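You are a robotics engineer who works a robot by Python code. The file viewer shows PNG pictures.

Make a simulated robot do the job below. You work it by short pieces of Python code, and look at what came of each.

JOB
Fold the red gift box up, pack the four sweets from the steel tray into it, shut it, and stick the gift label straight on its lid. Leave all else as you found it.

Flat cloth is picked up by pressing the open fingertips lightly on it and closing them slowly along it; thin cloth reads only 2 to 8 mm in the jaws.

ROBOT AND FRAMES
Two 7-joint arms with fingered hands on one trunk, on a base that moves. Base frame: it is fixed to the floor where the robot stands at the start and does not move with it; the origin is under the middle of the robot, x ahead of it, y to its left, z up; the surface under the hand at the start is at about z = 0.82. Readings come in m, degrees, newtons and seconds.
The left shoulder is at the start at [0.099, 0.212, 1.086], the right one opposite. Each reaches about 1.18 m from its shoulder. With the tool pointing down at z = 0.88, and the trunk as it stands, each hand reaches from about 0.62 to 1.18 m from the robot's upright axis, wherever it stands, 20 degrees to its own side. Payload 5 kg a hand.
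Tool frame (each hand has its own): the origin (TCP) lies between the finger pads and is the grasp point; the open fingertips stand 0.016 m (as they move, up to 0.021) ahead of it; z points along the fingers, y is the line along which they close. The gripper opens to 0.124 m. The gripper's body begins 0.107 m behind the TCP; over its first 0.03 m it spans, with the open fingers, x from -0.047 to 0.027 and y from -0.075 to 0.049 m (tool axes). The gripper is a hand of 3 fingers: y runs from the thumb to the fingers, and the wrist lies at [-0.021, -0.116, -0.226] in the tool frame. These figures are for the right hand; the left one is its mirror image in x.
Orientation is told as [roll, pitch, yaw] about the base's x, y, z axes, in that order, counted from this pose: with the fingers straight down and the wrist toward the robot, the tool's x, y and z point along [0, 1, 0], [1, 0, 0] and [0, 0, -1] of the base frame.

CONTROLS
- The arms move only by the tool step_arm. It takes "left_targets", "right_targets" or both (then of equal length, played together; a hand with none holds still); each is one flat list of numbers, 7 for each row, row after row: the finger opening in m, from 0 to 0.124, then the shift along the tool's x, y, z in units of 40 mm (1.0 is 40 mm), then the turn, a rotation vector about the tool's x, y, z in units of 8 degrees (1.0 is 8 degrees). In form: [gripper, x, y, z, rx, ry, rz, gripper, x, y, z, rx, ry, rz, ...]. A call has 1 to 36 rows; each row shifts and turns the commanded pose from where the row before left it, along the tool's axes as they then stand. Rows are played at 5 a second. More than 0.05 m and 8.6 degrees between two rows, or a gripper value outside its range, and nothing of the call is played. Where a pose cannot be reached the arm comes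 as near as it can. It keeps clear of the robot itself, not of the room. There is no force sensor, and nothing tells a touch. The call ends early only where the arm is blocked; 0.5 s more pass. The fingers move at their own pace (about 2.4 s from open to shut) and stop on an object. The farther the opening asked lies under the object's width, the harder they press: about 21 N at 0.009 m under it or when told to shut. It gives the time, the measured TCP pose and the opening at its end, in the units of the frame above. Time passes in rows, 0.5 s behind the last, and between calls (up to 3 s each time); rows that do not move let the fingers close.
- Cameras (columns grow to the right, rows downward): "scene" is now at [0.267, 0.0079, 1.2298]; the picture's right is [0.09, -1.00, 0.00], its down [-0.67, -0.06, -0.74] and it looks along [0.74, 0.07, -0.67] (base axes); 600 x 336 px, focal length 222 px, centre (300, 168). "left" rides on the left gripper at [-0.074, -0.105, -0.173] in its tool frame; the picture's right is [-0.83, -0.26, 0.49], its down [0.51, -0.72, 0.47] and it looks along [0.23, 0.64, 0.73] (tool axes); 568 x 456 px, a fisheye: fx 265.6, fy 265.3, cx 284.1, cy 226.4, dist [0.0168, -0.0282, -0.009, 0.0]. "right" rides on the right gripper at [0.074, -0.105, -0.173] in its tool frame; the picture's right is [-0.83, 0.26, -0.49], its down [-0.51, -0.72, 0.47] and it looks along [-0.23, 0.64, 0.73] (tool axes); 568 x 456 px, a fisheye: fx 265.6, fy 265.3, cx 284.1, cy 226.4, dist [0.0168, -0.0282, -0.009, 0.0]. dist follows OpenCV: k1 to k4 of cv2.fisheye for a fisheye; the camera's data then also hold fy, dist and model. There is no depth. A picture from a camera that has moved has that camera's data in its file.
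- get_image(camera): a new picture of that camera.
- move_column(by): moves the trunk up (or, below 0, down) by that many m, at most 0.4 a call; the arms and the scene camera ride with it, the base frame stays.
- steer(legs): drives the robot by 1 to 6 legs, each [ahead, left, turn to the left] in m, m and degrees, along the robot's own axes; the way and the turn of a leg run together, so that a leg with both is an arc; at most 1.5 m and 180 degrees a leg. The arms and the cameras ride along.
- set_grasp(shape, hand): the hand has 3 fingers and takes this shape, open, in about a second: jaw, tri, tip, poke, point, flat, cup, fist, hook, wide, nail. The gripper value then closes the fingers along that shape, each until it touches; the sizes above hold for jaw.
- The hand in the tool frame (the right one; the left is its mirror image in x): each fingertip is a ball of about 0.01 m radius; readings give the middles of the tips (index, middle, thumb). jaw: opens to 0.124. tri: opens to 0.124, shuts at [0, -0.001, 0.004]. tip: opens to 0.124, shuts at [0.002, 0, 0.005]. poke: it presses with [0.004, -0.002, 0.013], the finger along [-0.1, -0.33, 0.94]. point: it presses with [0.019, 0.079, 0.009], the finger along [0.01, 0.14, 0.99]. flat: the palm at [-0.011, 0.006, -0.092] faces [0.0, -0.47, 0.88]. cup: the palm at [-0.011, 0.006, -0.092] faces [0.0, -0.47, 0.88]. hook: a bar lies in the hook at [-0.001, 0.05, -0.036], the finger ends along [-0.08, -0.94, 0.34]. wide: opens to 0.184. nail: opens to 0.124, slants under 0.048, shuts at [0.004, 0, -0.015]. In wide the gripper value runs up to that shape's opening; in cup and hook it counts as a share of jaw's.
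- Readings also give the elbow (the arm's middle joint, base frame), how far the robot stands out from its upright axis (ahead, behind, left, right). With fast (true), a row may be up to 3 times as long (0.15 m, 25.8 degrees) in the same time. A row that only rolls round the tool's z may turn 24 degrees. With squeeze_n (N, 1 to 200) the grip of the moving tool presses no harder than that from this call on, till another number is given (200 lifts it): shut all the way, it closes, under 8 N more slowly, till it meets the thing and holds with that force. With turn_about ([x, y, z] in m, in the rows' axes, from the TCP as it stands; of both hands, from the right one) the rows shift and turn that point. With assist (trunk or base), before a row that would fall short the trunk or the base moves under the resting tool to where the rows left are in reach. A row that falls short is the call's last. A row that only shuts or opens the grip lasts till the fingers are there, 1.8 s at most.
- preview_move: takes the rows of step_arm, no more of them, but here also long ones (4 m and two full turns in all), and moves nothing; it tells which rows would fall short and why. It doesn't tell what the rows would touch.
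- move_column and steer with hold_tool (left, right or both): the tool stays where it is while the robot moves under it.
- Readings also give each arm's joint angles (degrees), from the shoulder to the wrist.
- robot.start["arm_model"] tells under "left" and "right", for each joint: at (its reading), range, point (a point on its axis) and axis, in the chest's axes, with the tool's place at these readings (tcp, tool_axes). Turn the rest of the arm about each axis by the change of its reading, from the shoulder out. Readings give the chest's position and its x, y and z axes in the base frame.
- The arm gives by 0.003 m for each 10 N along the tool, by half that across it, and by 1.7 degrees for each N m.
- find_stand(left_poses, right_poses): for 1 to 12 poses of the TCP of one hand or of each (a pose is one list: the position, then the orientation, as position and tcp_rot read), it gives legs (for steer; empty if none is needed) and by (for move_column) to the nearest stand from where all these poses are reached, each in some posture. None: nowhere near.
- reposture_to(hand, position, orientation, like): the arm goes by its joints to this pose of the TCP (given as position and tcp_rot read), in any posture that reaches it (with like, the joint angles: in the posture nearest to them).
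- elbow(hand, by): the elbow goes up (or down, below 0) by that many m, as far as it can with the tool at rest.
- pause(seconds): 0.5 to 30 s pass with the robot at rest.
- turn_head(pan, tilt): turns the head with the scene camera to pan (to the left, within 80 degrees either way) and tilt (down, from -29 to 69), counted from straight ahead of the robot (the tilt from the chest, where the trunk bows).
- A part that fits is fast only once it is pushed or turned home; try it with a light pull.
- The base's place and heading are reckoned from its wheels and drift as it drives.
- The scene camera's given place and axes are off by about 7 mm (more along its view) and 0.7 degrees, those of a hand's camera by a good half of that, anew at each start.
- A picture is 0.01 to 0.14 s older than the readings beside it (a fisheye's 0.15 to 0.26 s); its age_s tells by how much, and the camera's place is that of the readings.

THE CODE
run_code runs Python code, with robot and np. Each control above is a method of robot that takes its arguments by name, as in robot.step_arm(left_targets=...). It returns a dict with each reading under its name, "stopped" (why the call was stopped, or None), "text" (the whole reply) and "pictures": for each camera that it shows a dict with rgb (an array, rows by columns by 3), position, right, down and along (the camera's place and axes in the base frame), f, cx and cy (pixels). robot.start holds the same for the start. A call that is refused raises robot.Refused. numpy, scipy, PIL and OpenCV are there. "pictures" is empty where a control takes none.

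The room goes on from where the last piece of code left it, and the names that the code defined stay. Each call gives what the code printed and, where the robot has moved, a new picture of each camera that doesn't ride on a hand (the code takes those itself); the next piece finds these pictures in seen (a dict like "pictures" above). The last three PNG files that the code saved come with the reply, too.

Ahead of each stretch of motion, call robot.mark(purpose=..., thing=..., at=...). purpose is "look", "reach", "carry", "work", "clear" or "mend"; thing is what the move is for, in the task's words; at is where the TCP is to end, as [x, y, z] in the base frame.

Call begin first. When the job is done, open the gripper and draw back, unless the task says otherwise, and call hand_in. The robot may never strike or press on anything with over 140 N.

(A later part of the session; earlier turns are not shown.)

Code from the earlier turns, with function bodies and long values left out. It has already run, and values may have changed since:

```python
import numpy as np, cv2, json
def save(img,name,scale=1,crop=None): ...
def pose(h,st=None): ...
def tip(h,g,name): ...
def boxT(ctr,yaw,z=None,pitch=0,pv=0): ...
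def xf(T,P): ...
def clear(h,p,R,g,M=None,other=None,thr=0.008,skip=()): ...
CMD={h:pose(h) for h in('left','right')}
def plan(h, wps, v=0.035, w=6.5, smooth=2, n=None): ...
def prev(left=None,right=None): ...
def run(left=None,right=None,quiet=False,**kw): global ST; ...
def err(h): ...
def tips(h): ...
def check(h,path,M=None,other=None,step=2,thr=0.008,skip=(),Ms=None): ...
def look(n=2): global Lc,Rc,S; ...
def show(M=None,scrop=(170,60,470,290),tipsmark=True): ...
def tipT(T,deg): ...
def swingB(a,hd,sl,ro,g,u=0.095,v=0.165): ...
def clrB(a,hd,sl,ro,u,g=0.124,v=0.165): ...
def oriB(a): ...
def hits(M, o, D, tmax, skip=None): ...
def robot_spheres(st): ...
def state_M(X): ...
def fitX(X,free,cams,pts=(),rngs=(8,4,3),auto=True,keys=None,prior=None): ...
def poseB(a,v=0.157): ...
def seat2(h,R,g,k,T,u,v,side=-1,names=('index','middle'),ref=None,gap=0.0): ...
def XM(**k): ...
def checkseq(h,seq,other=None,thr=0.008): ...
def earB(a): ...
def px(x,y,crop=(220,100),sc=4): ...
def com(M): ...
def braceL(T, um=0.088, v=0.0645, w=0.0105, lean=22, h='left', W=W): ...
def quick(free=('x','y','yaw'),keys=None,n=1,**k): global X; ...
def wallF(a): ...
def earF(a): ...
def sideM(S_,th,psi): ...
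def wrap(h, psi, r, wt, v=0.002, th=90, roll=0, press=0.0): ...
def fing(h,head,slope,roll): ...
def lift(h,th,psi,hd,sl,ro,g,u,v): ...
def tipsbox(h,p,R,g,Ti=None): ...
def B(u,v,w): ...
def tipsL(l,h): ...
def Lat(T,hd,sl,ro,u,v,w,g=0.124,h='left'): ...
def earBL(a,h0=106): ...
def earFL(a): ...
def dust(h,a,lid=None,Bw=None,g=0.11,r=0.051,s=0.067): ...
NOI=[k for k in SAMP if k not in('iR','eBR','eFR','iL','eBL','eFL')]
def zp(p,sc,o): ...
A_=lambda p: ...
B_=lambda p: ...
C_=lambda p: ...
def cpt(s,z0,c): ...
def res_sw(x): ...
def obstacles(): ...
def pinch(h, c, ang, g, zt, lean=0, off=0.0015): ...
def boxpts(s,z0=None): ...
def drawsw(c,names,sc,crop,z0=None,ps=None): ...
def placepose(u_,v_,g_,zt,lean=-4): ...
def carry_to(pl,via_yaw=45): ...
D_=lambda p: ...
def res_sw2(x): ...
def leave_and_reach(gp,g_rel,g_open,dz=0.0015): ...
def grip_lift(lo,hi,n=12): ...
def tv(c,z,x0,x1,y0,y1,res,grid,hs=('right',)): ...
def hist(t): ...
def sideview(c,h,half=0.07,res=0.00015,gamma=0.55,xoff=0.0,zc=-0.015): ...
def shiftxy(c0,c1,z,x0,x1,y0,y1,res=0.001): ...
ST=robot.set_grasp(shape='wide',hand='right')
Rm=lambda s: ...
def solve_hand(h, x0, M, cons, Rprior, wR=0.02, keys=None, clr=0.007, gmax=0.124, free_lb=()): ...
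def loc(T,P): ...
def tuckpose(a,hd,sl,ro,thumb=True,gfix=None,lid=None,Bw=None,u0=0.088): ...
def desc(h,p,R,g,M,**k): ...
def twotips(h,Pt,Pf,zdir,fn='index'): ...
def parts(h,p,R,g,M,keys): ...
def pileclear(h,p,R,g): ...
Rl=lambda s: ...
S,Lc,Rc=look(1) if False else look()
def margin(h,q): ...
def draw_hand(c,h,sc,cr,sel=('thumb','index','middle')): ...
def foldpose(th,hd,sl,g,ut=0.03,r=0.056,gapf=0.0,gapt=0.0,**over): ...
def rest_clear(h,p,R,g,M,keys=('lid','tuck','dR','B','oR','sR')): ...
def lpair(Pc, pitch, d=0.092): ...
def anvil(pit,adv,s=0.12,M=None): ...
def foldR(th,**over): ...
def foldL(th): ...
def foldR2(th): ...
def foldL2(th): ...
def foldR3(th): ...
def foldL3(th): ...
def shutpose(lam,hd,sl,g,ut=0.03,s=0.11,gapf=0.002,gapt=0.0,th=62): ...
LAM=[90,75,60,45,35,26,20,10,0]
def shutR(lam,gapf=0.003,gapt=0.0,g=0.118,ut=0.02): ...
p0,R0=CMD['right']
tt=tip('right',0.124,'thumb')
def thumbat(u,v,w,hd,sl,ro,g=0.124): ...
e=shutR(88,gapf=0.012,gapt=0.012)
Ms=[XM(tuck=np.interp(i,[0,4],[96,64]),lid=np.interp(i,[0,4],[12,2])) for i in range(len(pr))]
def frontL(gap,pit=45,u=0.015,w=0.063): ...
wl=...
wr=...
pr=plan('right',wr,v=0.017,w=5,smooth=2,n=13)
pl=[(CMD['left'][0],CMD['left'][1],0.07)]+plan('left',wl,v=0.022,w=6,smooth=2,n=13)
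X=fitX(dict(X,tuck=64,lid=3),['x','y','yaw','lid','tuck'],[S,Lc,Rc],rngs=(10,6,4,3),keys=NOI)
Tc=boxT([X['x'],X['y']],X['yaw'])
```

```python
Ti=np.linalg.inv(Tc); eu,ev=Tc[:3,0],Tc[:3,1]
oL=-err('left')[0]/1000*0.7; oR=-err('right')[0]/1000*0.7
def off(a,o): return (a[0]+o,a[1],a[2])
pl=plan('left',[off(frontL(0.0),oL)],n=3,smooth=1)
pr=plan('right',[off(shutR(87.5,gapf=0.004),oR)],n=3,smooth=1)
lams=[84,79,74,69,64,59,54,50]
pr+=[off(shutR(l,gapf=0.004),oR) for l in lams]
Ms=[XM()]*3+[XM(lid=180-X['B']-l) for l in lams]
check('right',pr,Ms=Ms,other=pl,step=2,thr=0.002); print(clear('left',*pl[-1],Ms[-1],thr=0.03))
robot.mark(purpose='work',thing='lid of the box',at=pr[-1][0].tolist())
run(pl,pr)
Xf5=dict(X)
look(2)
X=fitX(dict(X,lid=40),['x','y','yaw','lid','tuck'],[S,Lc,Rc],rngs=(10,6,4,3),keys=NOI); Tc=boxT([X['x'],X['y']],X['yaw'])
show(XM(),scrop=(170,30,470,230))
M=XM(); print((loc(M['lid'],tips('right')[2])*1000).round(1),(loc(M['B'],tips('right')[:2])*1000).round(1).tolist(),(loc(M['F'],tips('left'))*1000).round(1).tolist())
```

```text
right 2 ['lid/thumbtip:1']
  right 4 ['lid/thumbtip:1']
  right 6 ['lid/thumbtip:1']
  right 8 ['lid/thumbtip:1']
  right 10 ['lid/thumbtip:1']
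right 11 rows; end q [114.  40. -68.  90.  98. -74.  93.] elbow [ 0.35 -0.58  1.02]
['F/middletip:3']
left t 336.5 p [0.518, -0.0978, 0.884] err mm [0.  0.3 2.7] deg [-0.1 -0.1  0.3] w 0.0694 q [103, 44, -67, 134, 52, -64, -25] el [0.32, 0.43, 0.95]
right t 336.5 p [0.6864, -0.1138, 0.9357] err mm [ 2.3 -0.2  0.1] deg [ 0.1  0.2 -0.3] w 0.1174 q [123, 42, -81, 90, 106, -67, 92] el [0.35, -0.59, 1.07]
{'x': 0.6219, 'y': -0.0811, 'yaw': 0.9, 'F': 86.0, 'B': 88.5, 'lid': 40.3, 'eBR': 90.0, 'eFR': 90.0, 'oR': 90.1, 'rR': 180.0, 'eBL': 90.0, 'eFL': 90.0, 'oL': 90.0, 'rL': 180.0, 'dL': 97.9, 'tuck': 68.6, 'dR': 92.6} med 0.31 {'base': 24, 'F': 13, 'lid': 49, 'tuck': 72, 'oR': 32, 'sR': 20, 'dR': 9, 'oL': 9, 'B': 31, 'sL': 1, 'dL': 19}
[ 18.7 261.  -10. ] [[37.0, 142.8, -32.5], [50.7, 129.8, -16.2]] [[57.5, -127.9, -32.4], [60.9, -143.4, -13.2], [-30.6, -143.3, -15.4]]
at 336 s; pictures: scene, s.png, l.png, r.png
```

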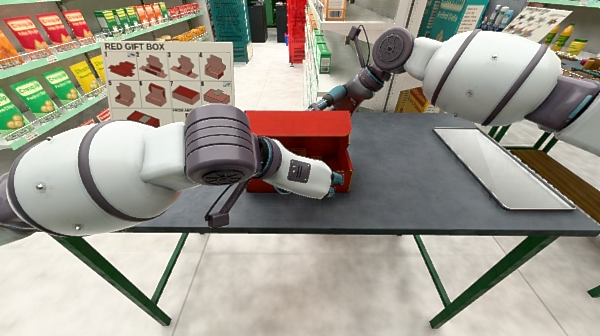

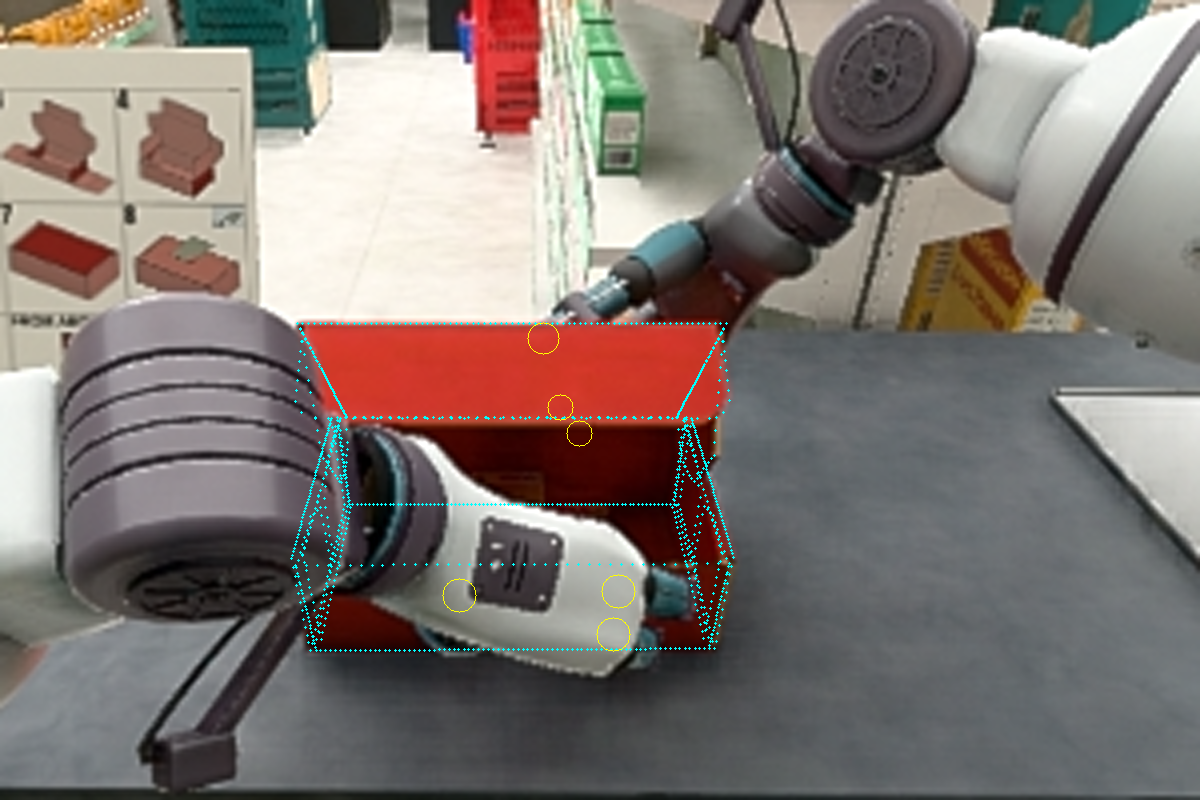

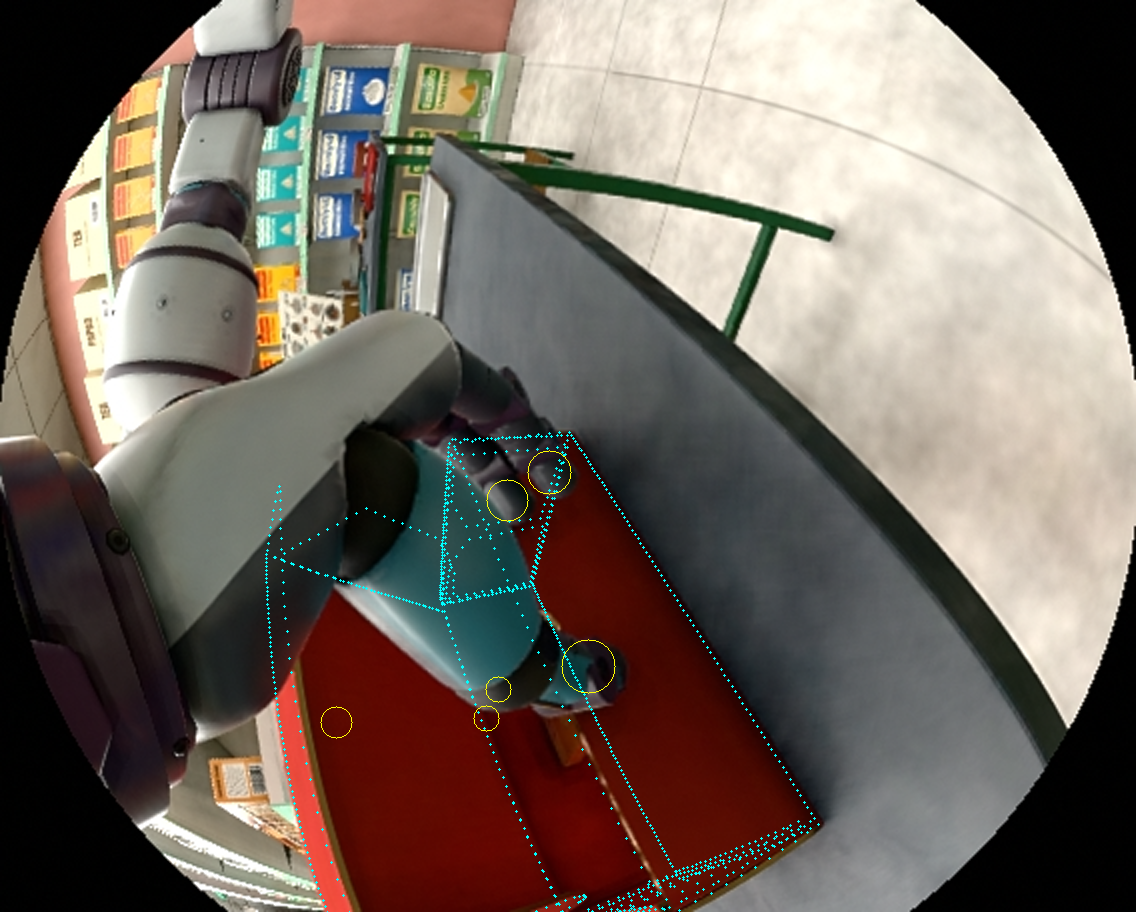

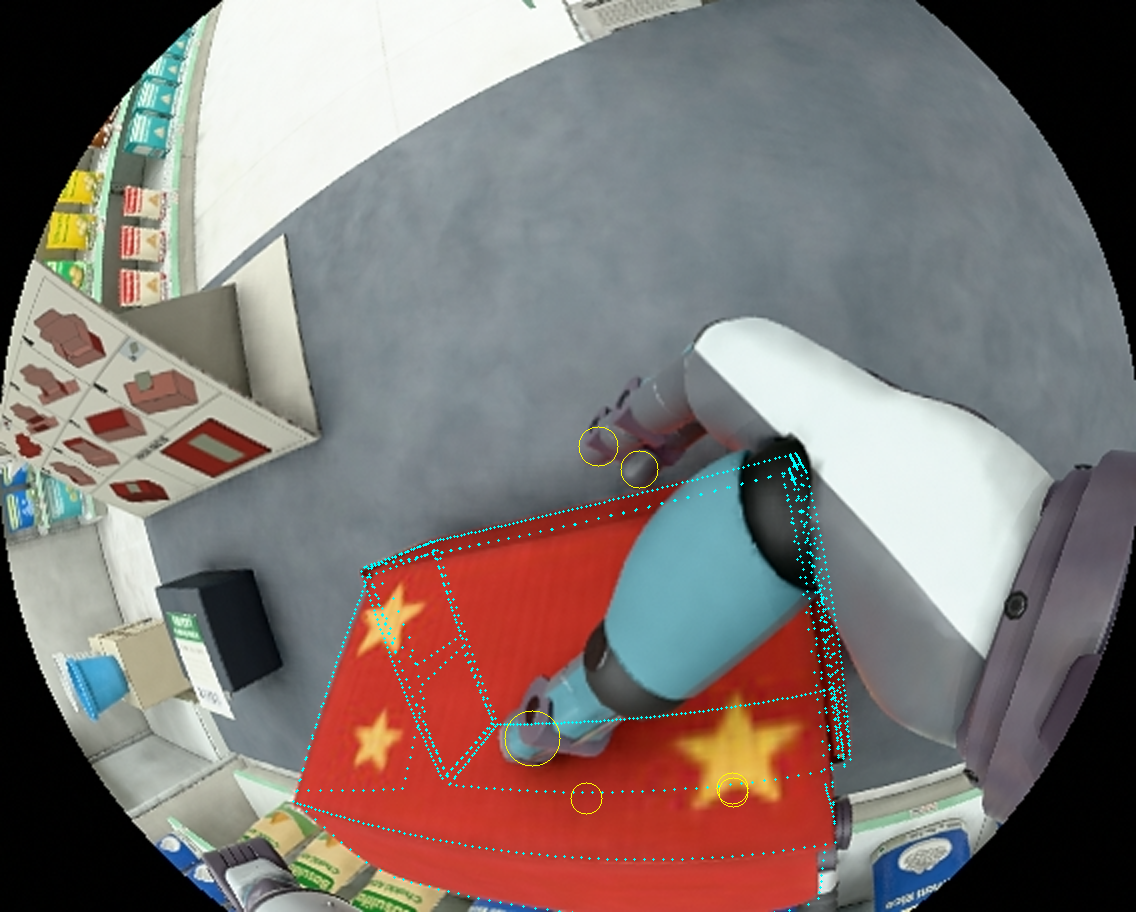

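```python
Xa=fitX(dict(X),['x','y','yaw','lid','tuck','F','B'],[S,Lc,Rc],rngs=(4,3),keys=NOI)
Ti=np.linalg.inv(Tc); eu,ev=Tc[:3,0],Tc[:3,1]
oL=np.array([0.0,-0.0004,0.0005]); oR=-err('right')[0]/1000*0.6
def Ml(lam,th): return XM(lid=180-X['B']-lam,tuck=th)
def flapL(lam,th,gap=0.0,r=0.046,pit=54,u=0.03):
    return lpair(xf(Ml(lam,th)['tuck'],[u,0.303+r,-(0.0137+gap)]),pit)[:2]+(0.07,)
wl=[lpair(B(0.018,-0.122,0.088),48)[:2],lpair(B(0.024,-0.128,0.14),52)[:2],flapL(38,69,0.016,r=0.058,pit=56)[:2],flapL(38,69,0.002,pit=56)[:2]]
pl=plan('left',[(a[0]+oL,a[1]) for a in wl],v=0.02,smooth=2)
n=len(pl); lams=list(np.interp(np.arange(1,n+1),[1,n-1],[50,38])); ths=[69]*n
pr=[off(shutR(l-1,gapf=gf),oR) for l,gf in zip(lams,np.linspace(0.004,0,n))]
for l,t in ((37,75),(36,82),(34.5,88),(33,94),(32,98)):
    pl.append(off(flapL(l,t,gap=-0.001*(t-69)/30,pit=np.interp(t,[69,98],[56,50])),oL)); pr.append(off(shutR(l-0.7,gapf=-0.001),oR)); lams.append(l); ths.append(t)
Ms=[Ml(l,t) for l,t in zip(lams,ths)]
check('left',pl,Ms=Ms,other=pr,step=1,thr=0.012); check('right',pr,Ms=Ms,other=pl,step=3,thr=0.0)
for a in pl: print(tipsbox('left',*a)[1],end=' ')
prev(pl,pr)
```

```text
{'x': 0.6226, 'y': -0.0809, 'yaw': 0.8, 'F': 79.2, 'B': 91.1, 'lid': 37.2, 'eBR': 90.0, 'eFR': 90.0, 'oR': 90.1, 'rR': 180.0, 'eBL': 90.0, 'eFL': 90.0, 'oL': 90.0, 'rL': 180.0, 'dL': 97.9, 'tuck': 70.5, 'dR': 92.6} med 0.14 {'base': 25, 'F': 13, 'lid': 48, 'tuck': 72, 'oR': 29, 'sR': 19, 'dR': 9, 'oL': 18, 'B': 31, 'sL': 1, 'dL': 19}
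  left 0 ['F/middletip:9']
  left 7 ['tuck/indextip:11']
  left 8 ['tuck/indextip:4']
  left 9 ['tuck/middletip:3']
  left 10 ['tuck/middletip:3']
  left 11 ['tuck/middletip:3']
  left 12 ['tuck/middletip:2']
  left 13 ['tuck/middletip:2']
left 14 rows; end q [112.  41. -66. 129.  65. -67. -26.] elbow [0.35 0.42 1.  ]
  right 0 ['lid/thumbtip:-2']
  right 3 ['lid/thumbtip:-1']
  right 6 ['lid/thumbtip:-1']
  right 9 ['B/middletip:-2', 'lid/thumbtip:-1']
  right 12 ['B/middletip:-2', 'lid/thumbtip:-1']
  right 13 ['B/middletip:-2', 'lid/thumbtip:-1']
right 14 rows; end q [113.  43. -68.  98.  91. -71.  90.] elbow [ 0.34 -0.6   1.01]
[63.0, -102.0, 69.0] [64.0, -115.0, 81.0] [65.0, -122.0, 96.0] [67.0, -125.0, 114.0] [69.0, -127.0, 131.0] [72.0, -122.0, 146.0] [75.0, -110.0, 158.0] [76.0, -95.0, 162.0] [76.0, -87.0, 159.0] [76.0, -85.0, 149.0] [76.0, -84.0, 141.0] [76.0, -82.0, 132.0] [76.0, -80.0, 124.0] [76.0, -79.0, 119.0] ['every row is in reach', 'left fingertips at the last pose, as now bent (base frame): [[0.526, -0.153, 0.925], [0.545, -0.157, 0.941], [0.544, -0.066, 0.94]]', 'right fingertips at the last pose, as now bent (base frame): [[0.724, -0.114, 0.884], [0.711, -0.13, 0.87], [0.613, -0.101, 0.965]]']
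at 336 s; pictures: scene
```

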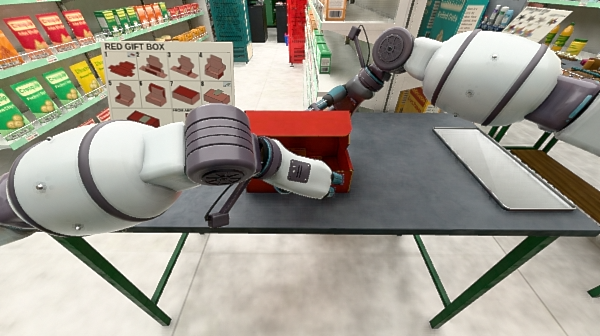

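```python
X=fitX(dict(Xa,F=86),['x','y','yaw','lid','tuck','B'],[S,Lc,Rc],rngs=(4,3),keys=NOI)
Tc=boxT([X['x'],X['y']],X['yaw']); Ti=np.linalg.inv(Tc); eu,ev=Tc[:3,0],Tc[:3,1]
wl=[lpair(B(0.018,-0.124,0.088),48)[:2],lpair(B(0.024,-0.131,0.14),52)[:2],flapL(38,70,0.016,r=0.058,pit=56)[:2],flapL(38,70,0.002,pit=56)[:2]]
pl=plan('left',[(a[0]+oL,a[1]) for a in wl],v=0.02,smooth=2)
n=len(pl); lams=list(np.interp(np.arange(1,n+1),[1,n-1],[50,38])); ths=[70]*n
pr=[off(shutR(l-1,gapf=gf),oR) for l,gf in zip(lams,np.linspace(0.005,0.001,n))]
for l,t in ((37,76),(36,82),(34.5,88),(33,94),(32,98)):
    pl.append(off(flapL(l,t,gap=-0.001*(t-69)/30,pit=np.interp(t,[69,98],[56,50])),oL)); pr.append(off(shutR(l-0.7,gapf=0.0),oR)); lams.append(l); ths.append(t)
Ms=[Ml(l,t) for l,t in zip(lams,ths)]
check('left',pl[:n-1],Ms=Ms,other=pr,step=1,thr=0.012)
robot.mark(purpose='work',thing='tuck flap into the front wall',at=pl[-1][0].tolist())
run(pl,pr)
Xf6=dict(X)
look(2)
X=fitX(dict(X,lid=180-X['B']-32,tuck=98),['x','y','yaw','lid','tuck','B'],[S,Lc,Rc],rngs=(8,6,4,3),keys=NOI); Tc=boxT([X['x'],X['y']],X['yaw'])
show(XM(),scrop=(200,70,440,230))
M=XM(); print((loc(M['lid'],tips('right')[2])*1000).round(1),(loc(M['B'],tips('right')[:2])*1000).round(1).tolist(),(loc(M['tuck'],tips('left'))*1000).round(1).tolist())
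print('flap tip',loc(Tc,xf(M['tuck'],[0,0.372,0])).round(4))
```

```text
{'x': 0.6225, 'y': -0.081, 'yaw': 0.8, 'F': 86.0, 'B': 91.0, 'lid': 37.3, 'eBR': 90.0, 'eFR': 90.0, 'oR': 90.1, 'rR': 180.0, 'eBL': 90.0, 'eFL': 90.0, 'oL': 90.0, 'rL': 180.0, 'dL': 97.9, 'tuck': 70.5, 'dR': 92.6} med 0.15 {'base': 26, 'F': 13, 'lid': 49, 'tuck': 72, 'oR': 32, 'sR': 19, 'dR': 9, 'oL': 18, 'B': 31, 'sL': 1, 'dL': 19}
  left 0 ['F/middletip:10']
  left 7 ['tuck/indextip:12']
left 8 rows; end q [115.  40. -63. 127.  75. -71. -25.] elbow [0.36 0.41 1.03]
left t 339.8 p [0.5282, -0.1105, 0.935] err mm [-4.3  1.1 -3.7] deg [-0.1  0.6  0.4] w 0.0694 q [109, 40, -64, 129, 64, -69, -26] el [0.35, 0.41, 0.98]
right t 339.8 p [0.6683, -0.1121, 0.9323] err mm [3.5 0.1 8.3] deg [ 0.5  2.1 -0.6] w 0.1165 q [124, 44, -82, 96, 100, -64, 88] el [0.34, -0.61, 1.07]
{'x': 0.6047, 'y': -0.0815, 'yaw': 0.2, 'F': 86.0, 'B': 91.3, 'lid': 45.5, 'eBR': 90.0, 'eFR': 90.0, 'oR': 90.1, 'rR': 180.0, 'eBL': 90.0, 'eFL': 90.0, 'oL': 90.0, 'rL': 180.0, 'dL': 97.9, 'tuck': 90.4, 'dR': 92.6} med 0.22 {'base': 71, 'F': 75, 'lid': 40, 'tuck': 51, 'oR': 32, 'sR': 16, 'dR': 6, 'oL': 47, 'sL': 18, 'B': 27, 'dL': 18}
[ 17.9 254.1 -12.5] [[31.1, 146.5, -43.3], [47.2, 132.6, -30.3]] [[71.3, 396.0, 14.8], [75.4, 372.0, 18.9], [-15.2, 374.9, 18.1]]
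flap tip [-0.     -0.0809  0.1283]
at 340 s; pictures: scene, s.png, l.png, r.png
```

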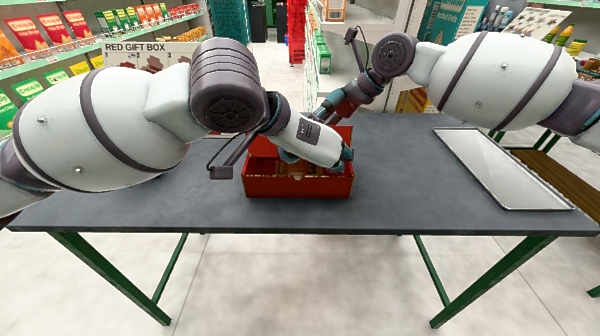

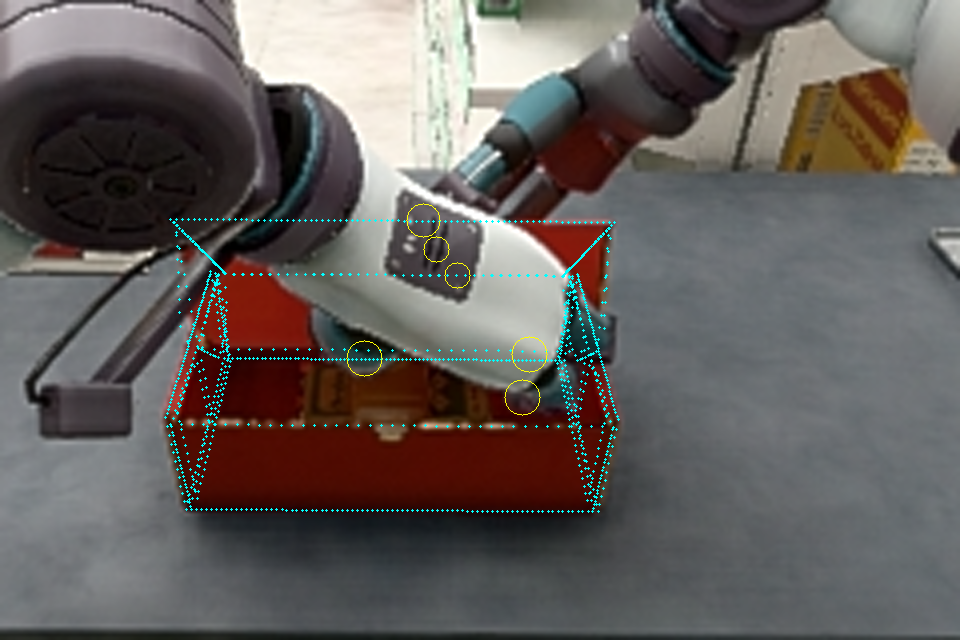

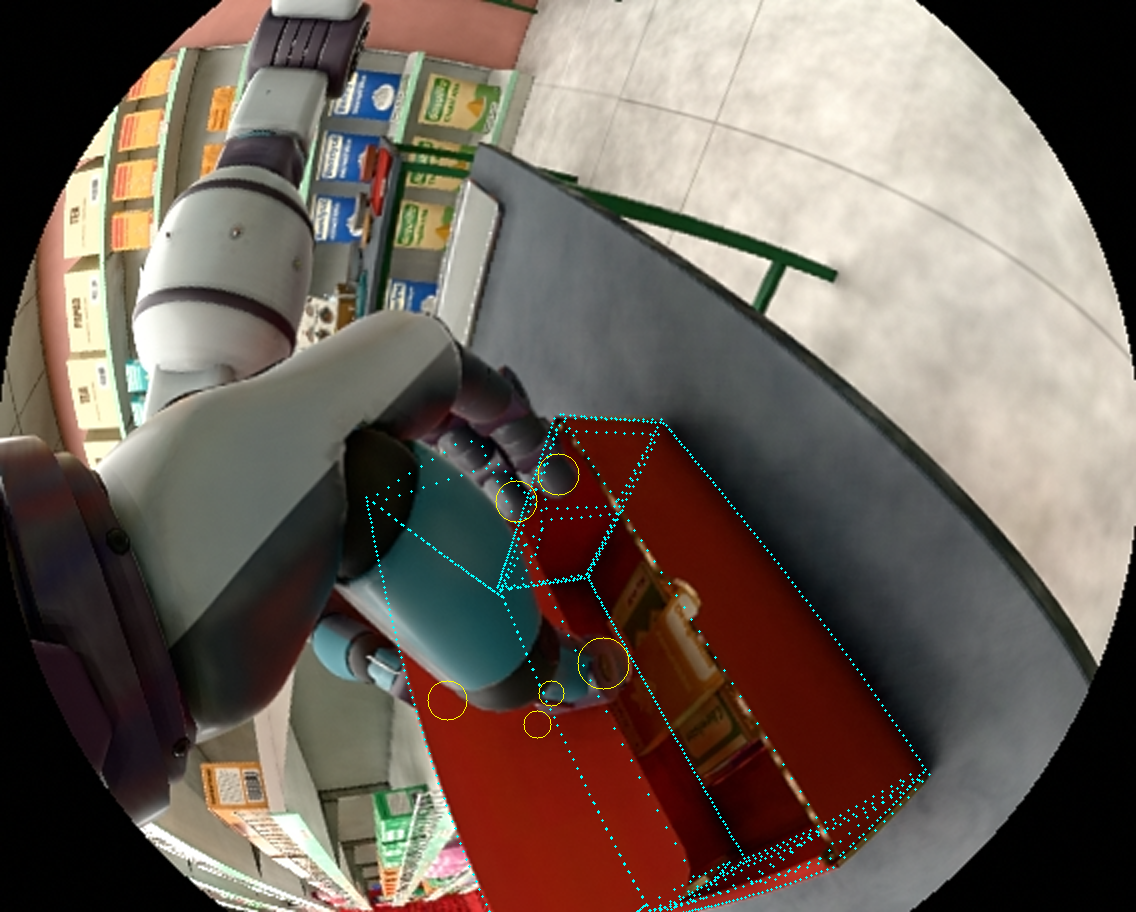

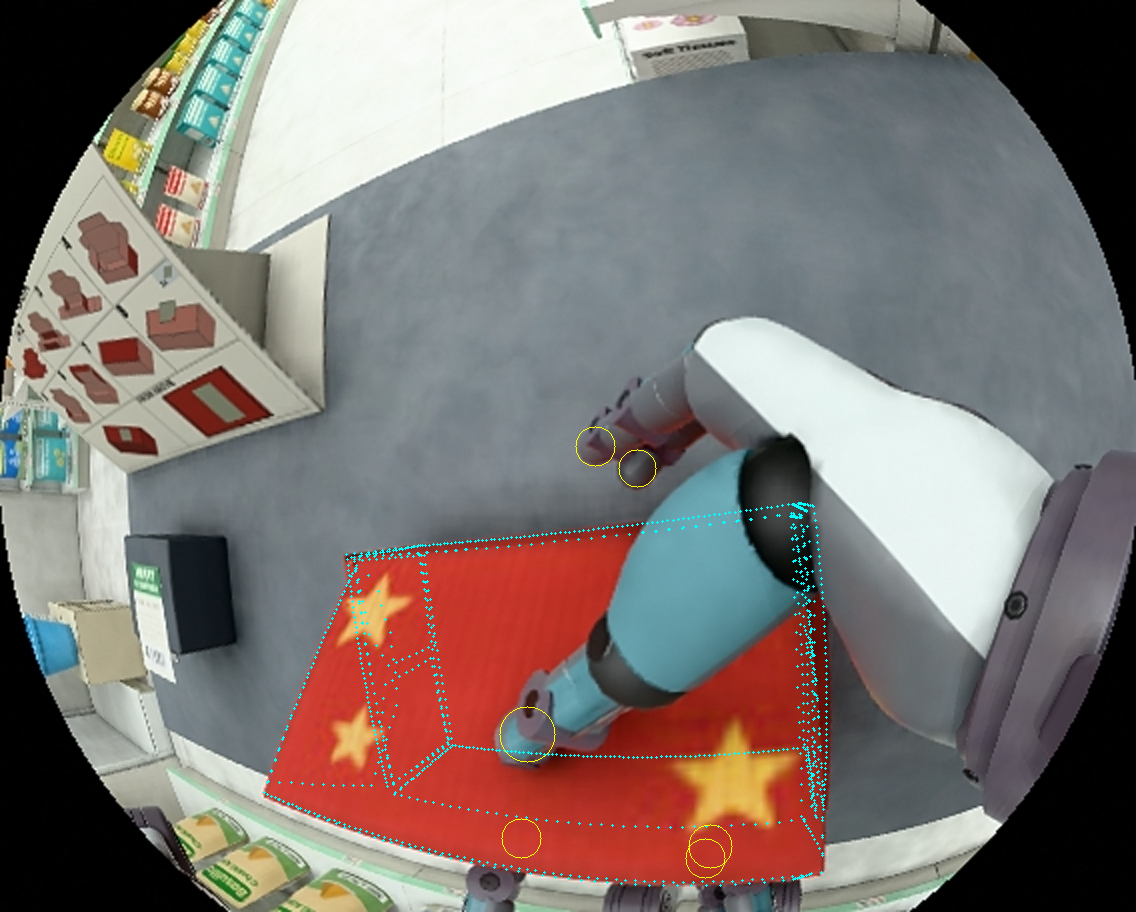

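```python
save(Lc['rgb'],'a.png',5,(190,170,400,456))
g_=(255*(Lc['rgb']/255.)**0.6).astype(np.uint8); save(g_,'a.png',4,(150,150,440,456))
g_=(255*(S['rgb']/255.)**0.7).astype(np.uint8); save(g_,'b.png',8,(235,105,375,205))
save(Rc['rgb'],'c.png',4,(180,340,460,456))
M=XM()
print(parts('left',*pose('left'),0.07,M,['tuck','lid','F','dR']))
print(parts('right',*pose('right'),0.118,M,['tuck','lid','B','dR','oR']))
print(np.array(ST['right_fingertips'])*1000, np.array(ST['left_fingertips'])*1000)
print(loc(Tc,tips('left')).round(4),loc(Tc,tips('right')).round(4))
print(ST['text'])
```

```text
{'index': (np.float64(0.00934916778144), 'tuck', 'index2'), 'middle': (np.float64(-0.011158863524621015), 'tuck', 'middle2'), 'thumb': (np.float64(-0.013116218718042607), 'tuck', 'thumb2'), 'rest': (np.float64(0.06732606142077749), 'tuck', 'palm'), 'mt': (np.float64(0.007604176712974284), 'tuck', 'middletip')}
{'index': (np.float64(0.033724177755248955), 'B', 'index1'), 'middle': (np.float64(0.022985198100267407), 'B', 'middle1'), 'thumb': (np.float64(0.0051940868827135825), 'lid', 'thumb1'), 'rest': (np.float64(0.046290231113646496), 'oR', 'palm'), 'mt': (np.float64(0.01906457797926201), 'B', 'middletip')}
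[[  9.2  67.8   4.7]
 [-15.7  69.4   4.5]
 [  1.1 -69.8   2.8]] [[ -9.4  44.5   4.2]
 [ 15.3  44.8   5.1]
 [ -1.5 -44.3   4.3]]
[[ 0.0713 -0.0864  0.1007]
 [ 0.0754 -0.067   0.1155]
 [-0.0152 -0.0696  0.1139]] [[0.0311 0.1188 0.0706]
 [0.0472 0.106  0.0564]
 [0.0179 0.0102 0.1545]]
time: 339.8
left_position: [0.5282, -0.1105, 0.935]
left_tcp_rot: [39.1, 5.4, -96.8]
left_width: 0.0694
left_shape: wide
left_fingertips: [[-0.0094, 0.0445, 0.0042], [0.0153, 0.0448, 0.0051], [-0.0015, -0.0443, 0.0043]]
left_joint angles: [108.8, 40.3, -63.7, 128.9, 64.4, -68.6, -26.3]
left_elbow: [0.3469, 0.4143, 0.9847]
right_position: [0.6683, -0.1121, 0.9323]
right_tcp_rot: [43.6, 39.3, -10.5]
right_width: 0.1165
right_shape: wide
right_fingertips: [[0.0092, 0.0678, 0.0047], [-0.0157, 0.0694, 0.0045], [0.0011, -0.0698, 0.0028]]
right_joint angles: [123.6, 44.2, -82.4, 96.1, 99.7, -63.5, 88.1]
right_elbow: [0.3427, -0.6066, 1.0719]
left joints allow a turn about the tool's z of: [200.0, -170.0]
right joints allow a turn about the tool's z of: [130.0, -180.0]
trunk travel left (down, up): [-0.275, 0.288]
robot x, y, heading: [-0.1237, -0.0831, -0.0]
stands out: [0.879, 0.298, 0.586, 0.605]
chest position: [-0.0438, -0.084, 1.098]
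chest axes: [[0.8077, -0.0002, -0.5895], [0.0, 1.0, -0.0003], [0.5895, 0.0002, 0.8077]]
head pan, tilt: [0.0, 40.1]
at 340 s; pictures: a.png, b.png, c.png
```

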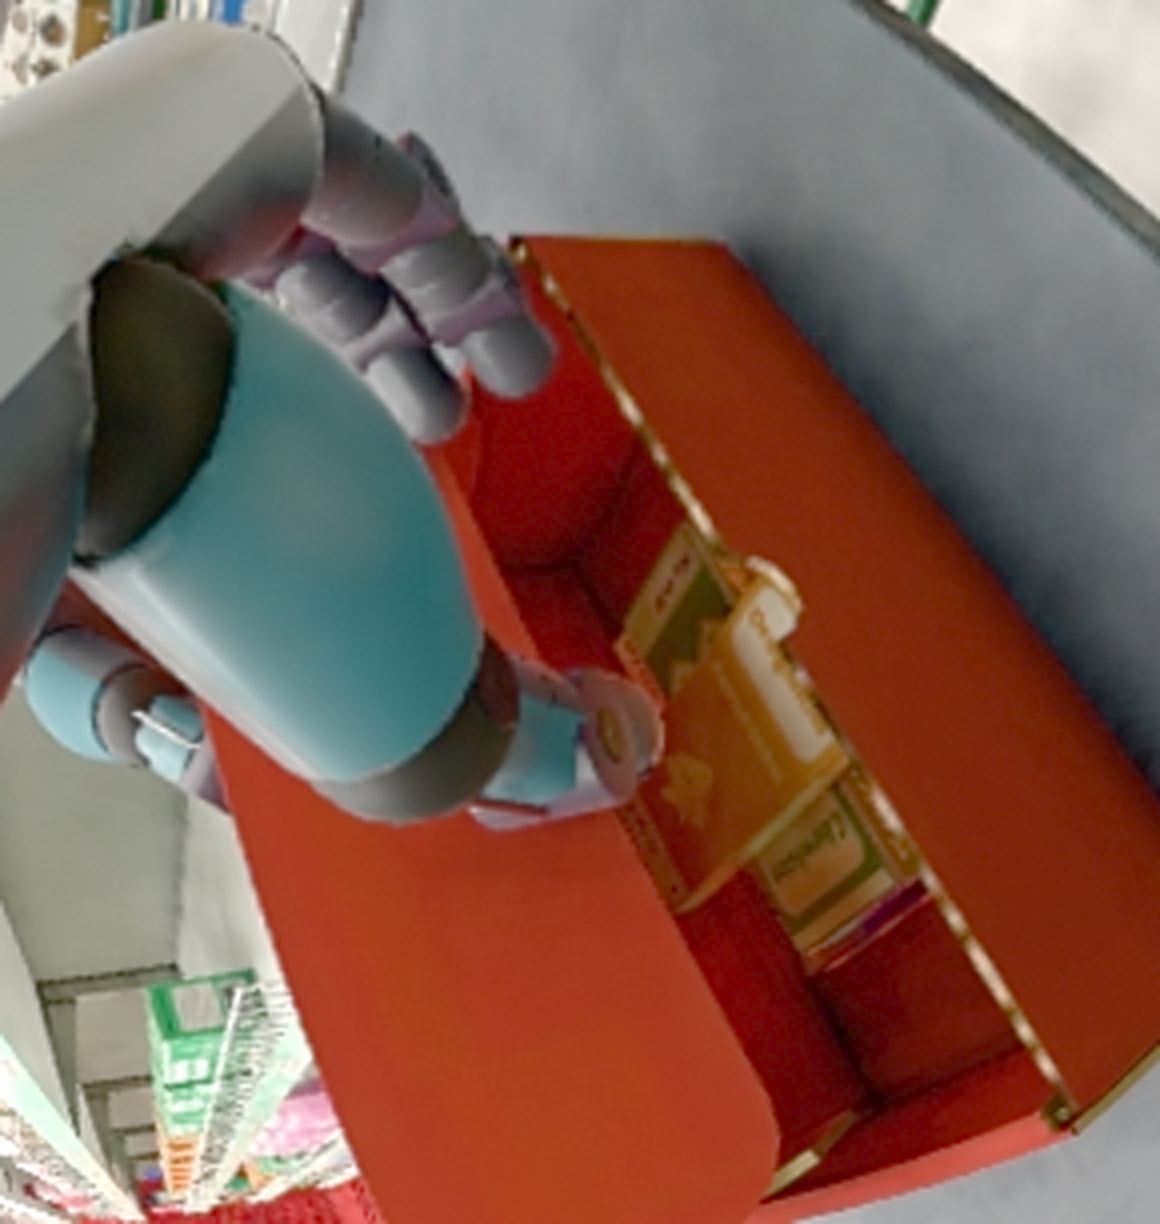

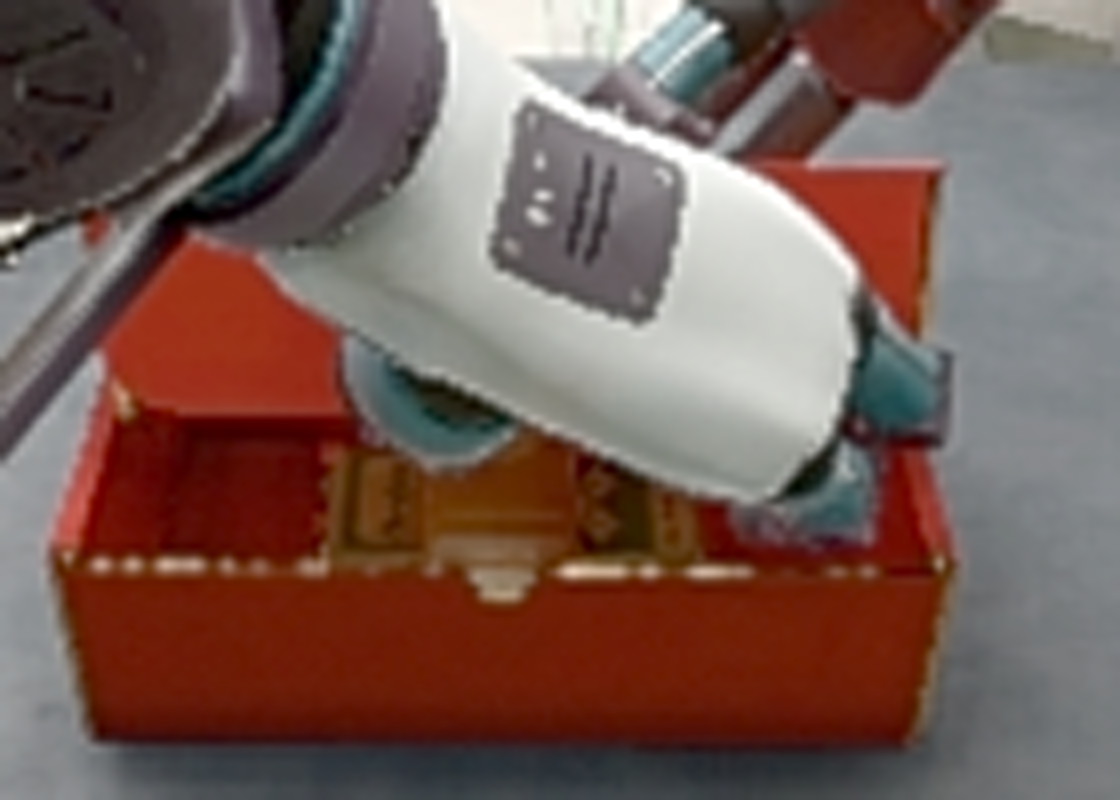

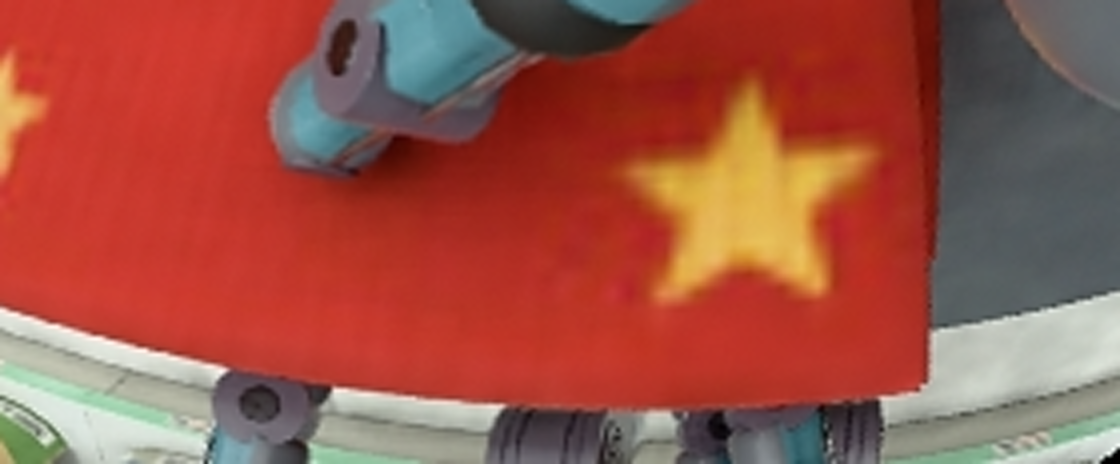

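```python
for t0 in (105,112,120):
    Xb=fitX(dict(X,tuck=t0),['x','y','yaw','lid','tuck','B'],[S,Lc,Rc],rngs=(6,4,3),keys=NOI)
    M=state_M(Xb); print((loc(M['tuck'],tips('left'))*1000).round(1).tolist())
X=Xb; Tc=boxT([X['x'],X['y']],X['yaw'])
show(XM(),scrop=(200,70,440,230))
```

```text
{'x': 0.6047, 'y': -0.0814, 'yaw': 0.1, 'F': 86.0, 'B': 92.7, 'lid': 43.8, 'eBR': 90.0, 'eFR': 90.0, 'oR': 90.1, 'rR': 180.0, 'eBL': 90.0, 'eFL': 90.0, 'oL': 90.0, 'rL': 180.0, 'dL': 97.9, 'tuck': 106.3, 'dR': 92.6} med 0.26 {'base': 71, 'F': 75, 'lid': 70, 'tuck': 48, 'oR': 32, 'sR': 16, 'dR': 7, 'oL': 48, 'sL': 18, 'B': 27, 'dL': 18}
[[71.5, 396.3, -9.4], [75.6, 374.3, 1.1], [-15.0, 376.9, -0.6]]
{'x': 0.6047, 'y': -0.0814, 'yaw': 0.1, 'F': 86.0, 'B': 92.6, 'lid': 43.8, 'eBR': 90.0, 'eFR': 90.0, 'oR': 90.1, 'rR': 180.0, 'eBL': 90.0, 'eFL': 90.0, 'oL': 90.0, 'rL': 180.0, 'dL': 97.9, 'tuck': 111.5, 'dR': 92.6} med 0.26 {'base': 71, 'F': 75, 'lid': 70, 'tuck': 48, 'oR': 32, 'sR': 16, 'dR': 7, 'oL': 48, 'sL': 18, 'B': 28, 'dL': 18}
[[71.5, 395.1, -17.9], [75.6, 374.1, -5.5], [-15.1, 376.6, -7.3]]
{'x': 0.6047, 'y': -0.0814, 'yaw': 0.1, 'F': 86.0, 'B': 92.6, 'lid': 43.9, 'eBR': 90.0, 'eFR': 90.0, 'oR': 90.1, 'rR': 180.0, 'eBL': 90.0, 'eFL': 90.0, 'oL': 90.0, 'rL': 180.0, 'dL': 97.9, 'tuck': 116.5, 'dR': 92.6} med 0.26 {'base': 71, 'F': 75, 'lid': 70, 'tuck': 48, 'oR': 32, 'sR': 16, 'dR': 7, 'oL': 48, 'sL': 18, 'B': 28, 'dL': 18}
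[[71.5, 393.2, -25.8], [75.6, 373.4, -11.6], [-15.1, 375.6, -13.7]]
at 340 s; pictures: s.png, l.png, r.png
```

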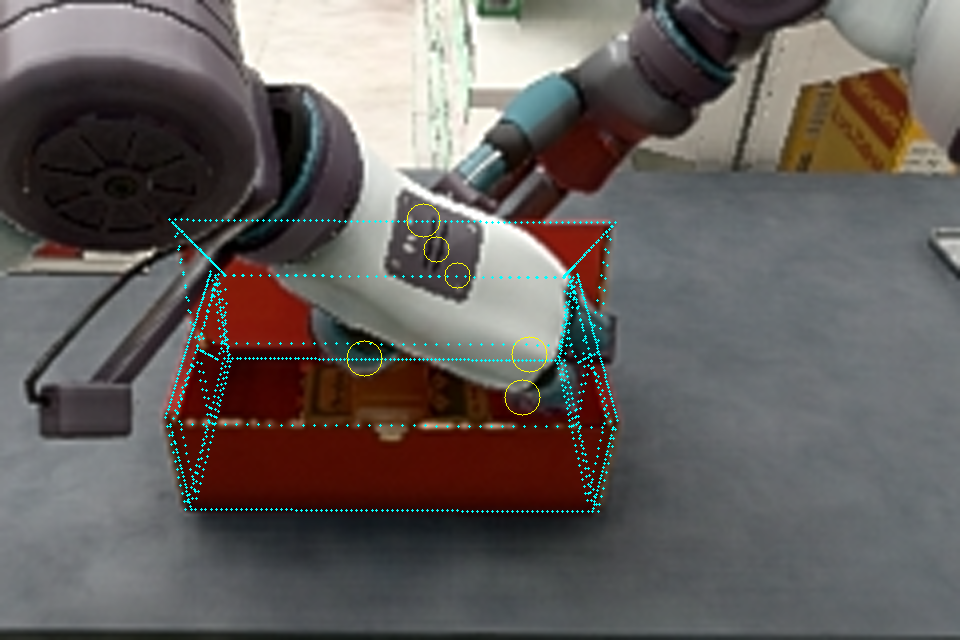

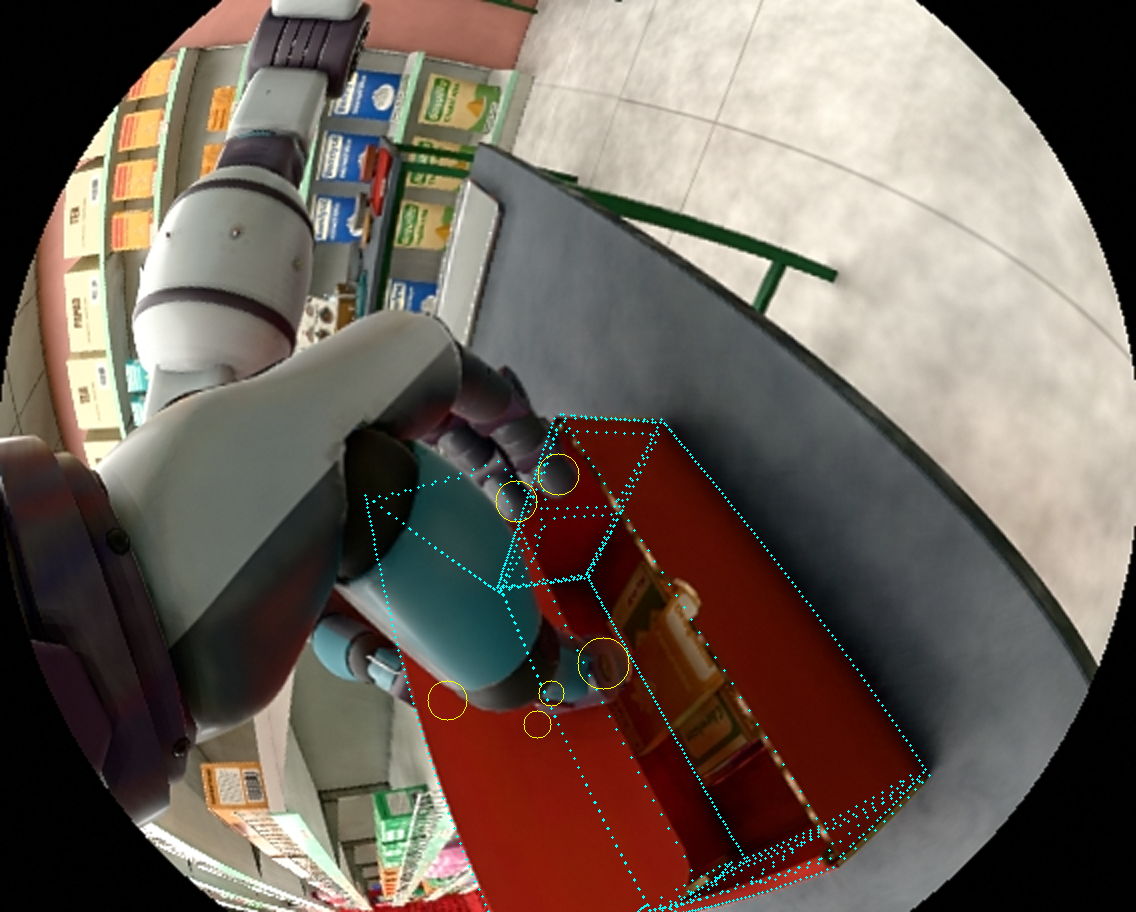

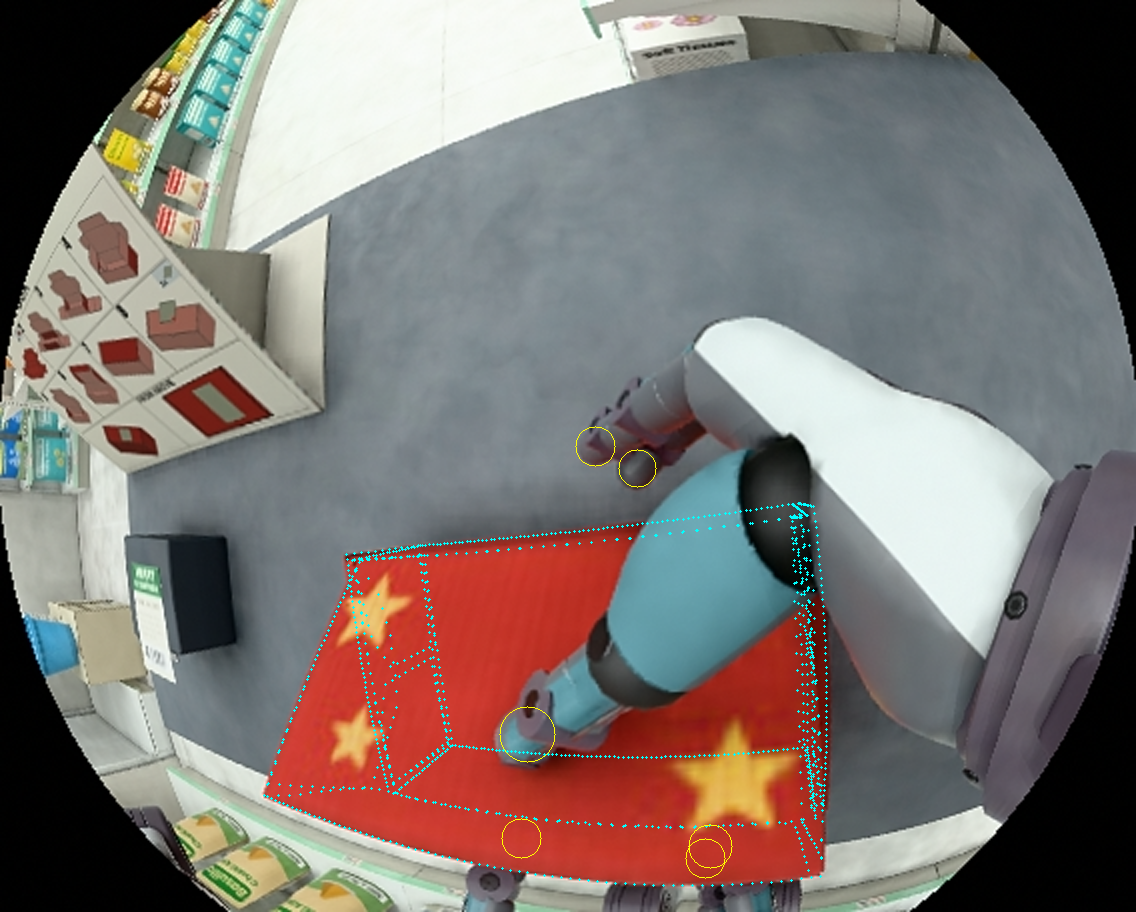

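```python
X=dict(X,B=91.5,lid=180-91.5-43.5,tuck=115)
Tc=boxT([X['x'],X['y']],X['yaw']); Ti=np.linalg.inv(Tc); eu,ev=Tc[:3,0],Tc[:3,1]
def shutR(lam,gapf=0.003,gapt=0.0,g=0.118,ut=0.018,s=0.102):
    a=lambda v:np.interp(-lam,[-l for l in LAM],v)
    p,R,g,M,ro=shutpose(lam,a([106,104,102,99,97,95,94,93,92]),a([33,35,38,43,45,48,50,54,58]),g,ut=ut,s=s,gapf=gapf,gapt=gapt); return p,R,g
pl=[];pr=[];Ms=[]
for l,t,r,gf in ((42.5,111,0.068,0.015),(41.5,104,0.060,0.010),(39.5,100,0.052,0.006),(37,100,0.047,0.003),(34.5,100,0.046,0.002),(32,100,0.046,0.002)):
    pl.append(off(flapL(l,t,r=r,pit=50),oL)); pr.append(off(shutR(l-0.5,gapf=gf),oR)); Ms.append(Ml(l,t))
for a,b in zip(pl,pr): print((a[0]-pose('left')[0]).round(4),(b[0]-pose('right')[0]).round(4),tipsbox('right',*b))
check('left',pl,Ms=Ms,other=pr,step=1,thr=0.012)
robot.mark(purpose='mend',thing='tuck flap into the front wall',at=pl[-1][0].tolist())
run(pl,pr)
Xf7=dict(X)
look(2)
X=fitX(dict(X,lid=180-X['B']-32,tuck=100),['x','y','yaw','lid','B'],[S,Lc,Rc],rngs=(10,8,6,4,3),keys=[k for k in NOI if k!='tuck']); Tc=boxT([X['x'],X['y']],X['yaw'])
show(XM(),scrop=(200,70,440,230))
M=XM(); print((loc(M['lid'],tips('right')[2])*1000).round(1),(loc(M['B'],tips('right')[:2])*1000).round(1).tolist(),(loc(M['tuck'],tips('left'))*1000).round(1).tolist())
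print('flap tip',loc(Tc,xf(M['tuck'],[0,0.372,0])).round(4))
```

```text
[-0.0054 -0.0004  0.0041] [-0.0046  0.0024 -0.0017] [[29.0, 114.0, 68.0], [43.0, 101.0, 54.0], [18.0, 6.0, 153.0]]
[-0.0093 -0.0004  0.0135] [-0.0075  0.0004 -0.0042] [[33.0, 110.0, 64.0], [47.0, 96.0, 50.0], [18.0, 5.0, 152.0]]
[-0.0104 -0.0004  0.0179] [-0.0107 -0.0007 -0.0069] [[35.0, 107.0, 60.0], [49.0, 92.0, 47.0], [18.0, 2.0, 150.0]]
[-0.0105 -0.0004  0.0156] [-0.0137 -0.0014 -0.0098] [[37.0, 104.0, 58.0], [50.0, 89.0, 45.0], [18.0, -1.0, 147.0]]
[-0.0123 -0.0004  0.0098] [-0.0158 -0.0014 -0.0121] [[37.0, 103.0, 57.0], [50.0, 88.0, 43.0], [18.0, -4.0, 143.0]]
[-0.0143 -0.0004  0.003 ] [-0.0174 -0.0012 -0.0141] [[36.0, 102.0, 56.0], [50.0, 88.0, 42.0], [18.0, -7.0, 140.0]]
  left 0 ['tuck/middletip:3']
  left 1 ['tuck/middletip:3']
  left 2 ['tuck/middletip:3']
  left 3 ['tuck/middletip:3']
  left 4 ['tuck/middletip:3']
  left 5 ['tuck/middletip:3']
left 6 rows; end q [110.  41. -65. 131.  64. -68. -26.] elbow [0.34 0.42 0.99]
left t 341.5 p [0.5118, -0.1093, 0.9357] err mm [-2.1  1.6 -2.3] deg [ 1.   0.9 -0.3] w 0.07 q [109, 41, -64, 131, 65, -70, -26] el [0.35, 0.42, 0.99]
right t 341.5 p [0.6552, -0.1136, 0.9245] err mm [ 4.3 -0.3  6.3] deg [ 0.7  2.  -0.2] w 0.1145 q [123, 45, -82, 98, 99, -64, 92] el [0.33, -0.61, 1.08]
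{'x': 0.594, 'y': -0.0827, 'yaw': -1.1, 'F': 86.0, 'B': 91.6, 'lid': 54.5, 'eBR': 90.0, 'eFR': 90.0, 'oR': 90.1, 'rR': 180.0, 'eBL': 90.0, 'eFL': 90.0, 'oL': 90.0, 'rL': 180.0, 'dL': 97.9, 'tuck': 100.0, 'dR': 92.6} med 0.32 {'base': 56, 'F': 56, 'oR': 29, 'sR': 15, 'oL': 48, 'sL': 19, 'B': 33, 'lid': 56, 'dR': 4, 'dL': 18}
[ 18.  249.6 -22.7] [[31.0, 136.6, -40.2], [46.9, 123.3, -26.3]] [[70.5, 374.3, -14.5], [74.9, 353.1, -2.6], [-17.5, 352.4, -4.4]]
flap tip [ 0.     -0.0776  0.0969]
at 342 s; pictures: scene, s.png, l.png, r.png
```

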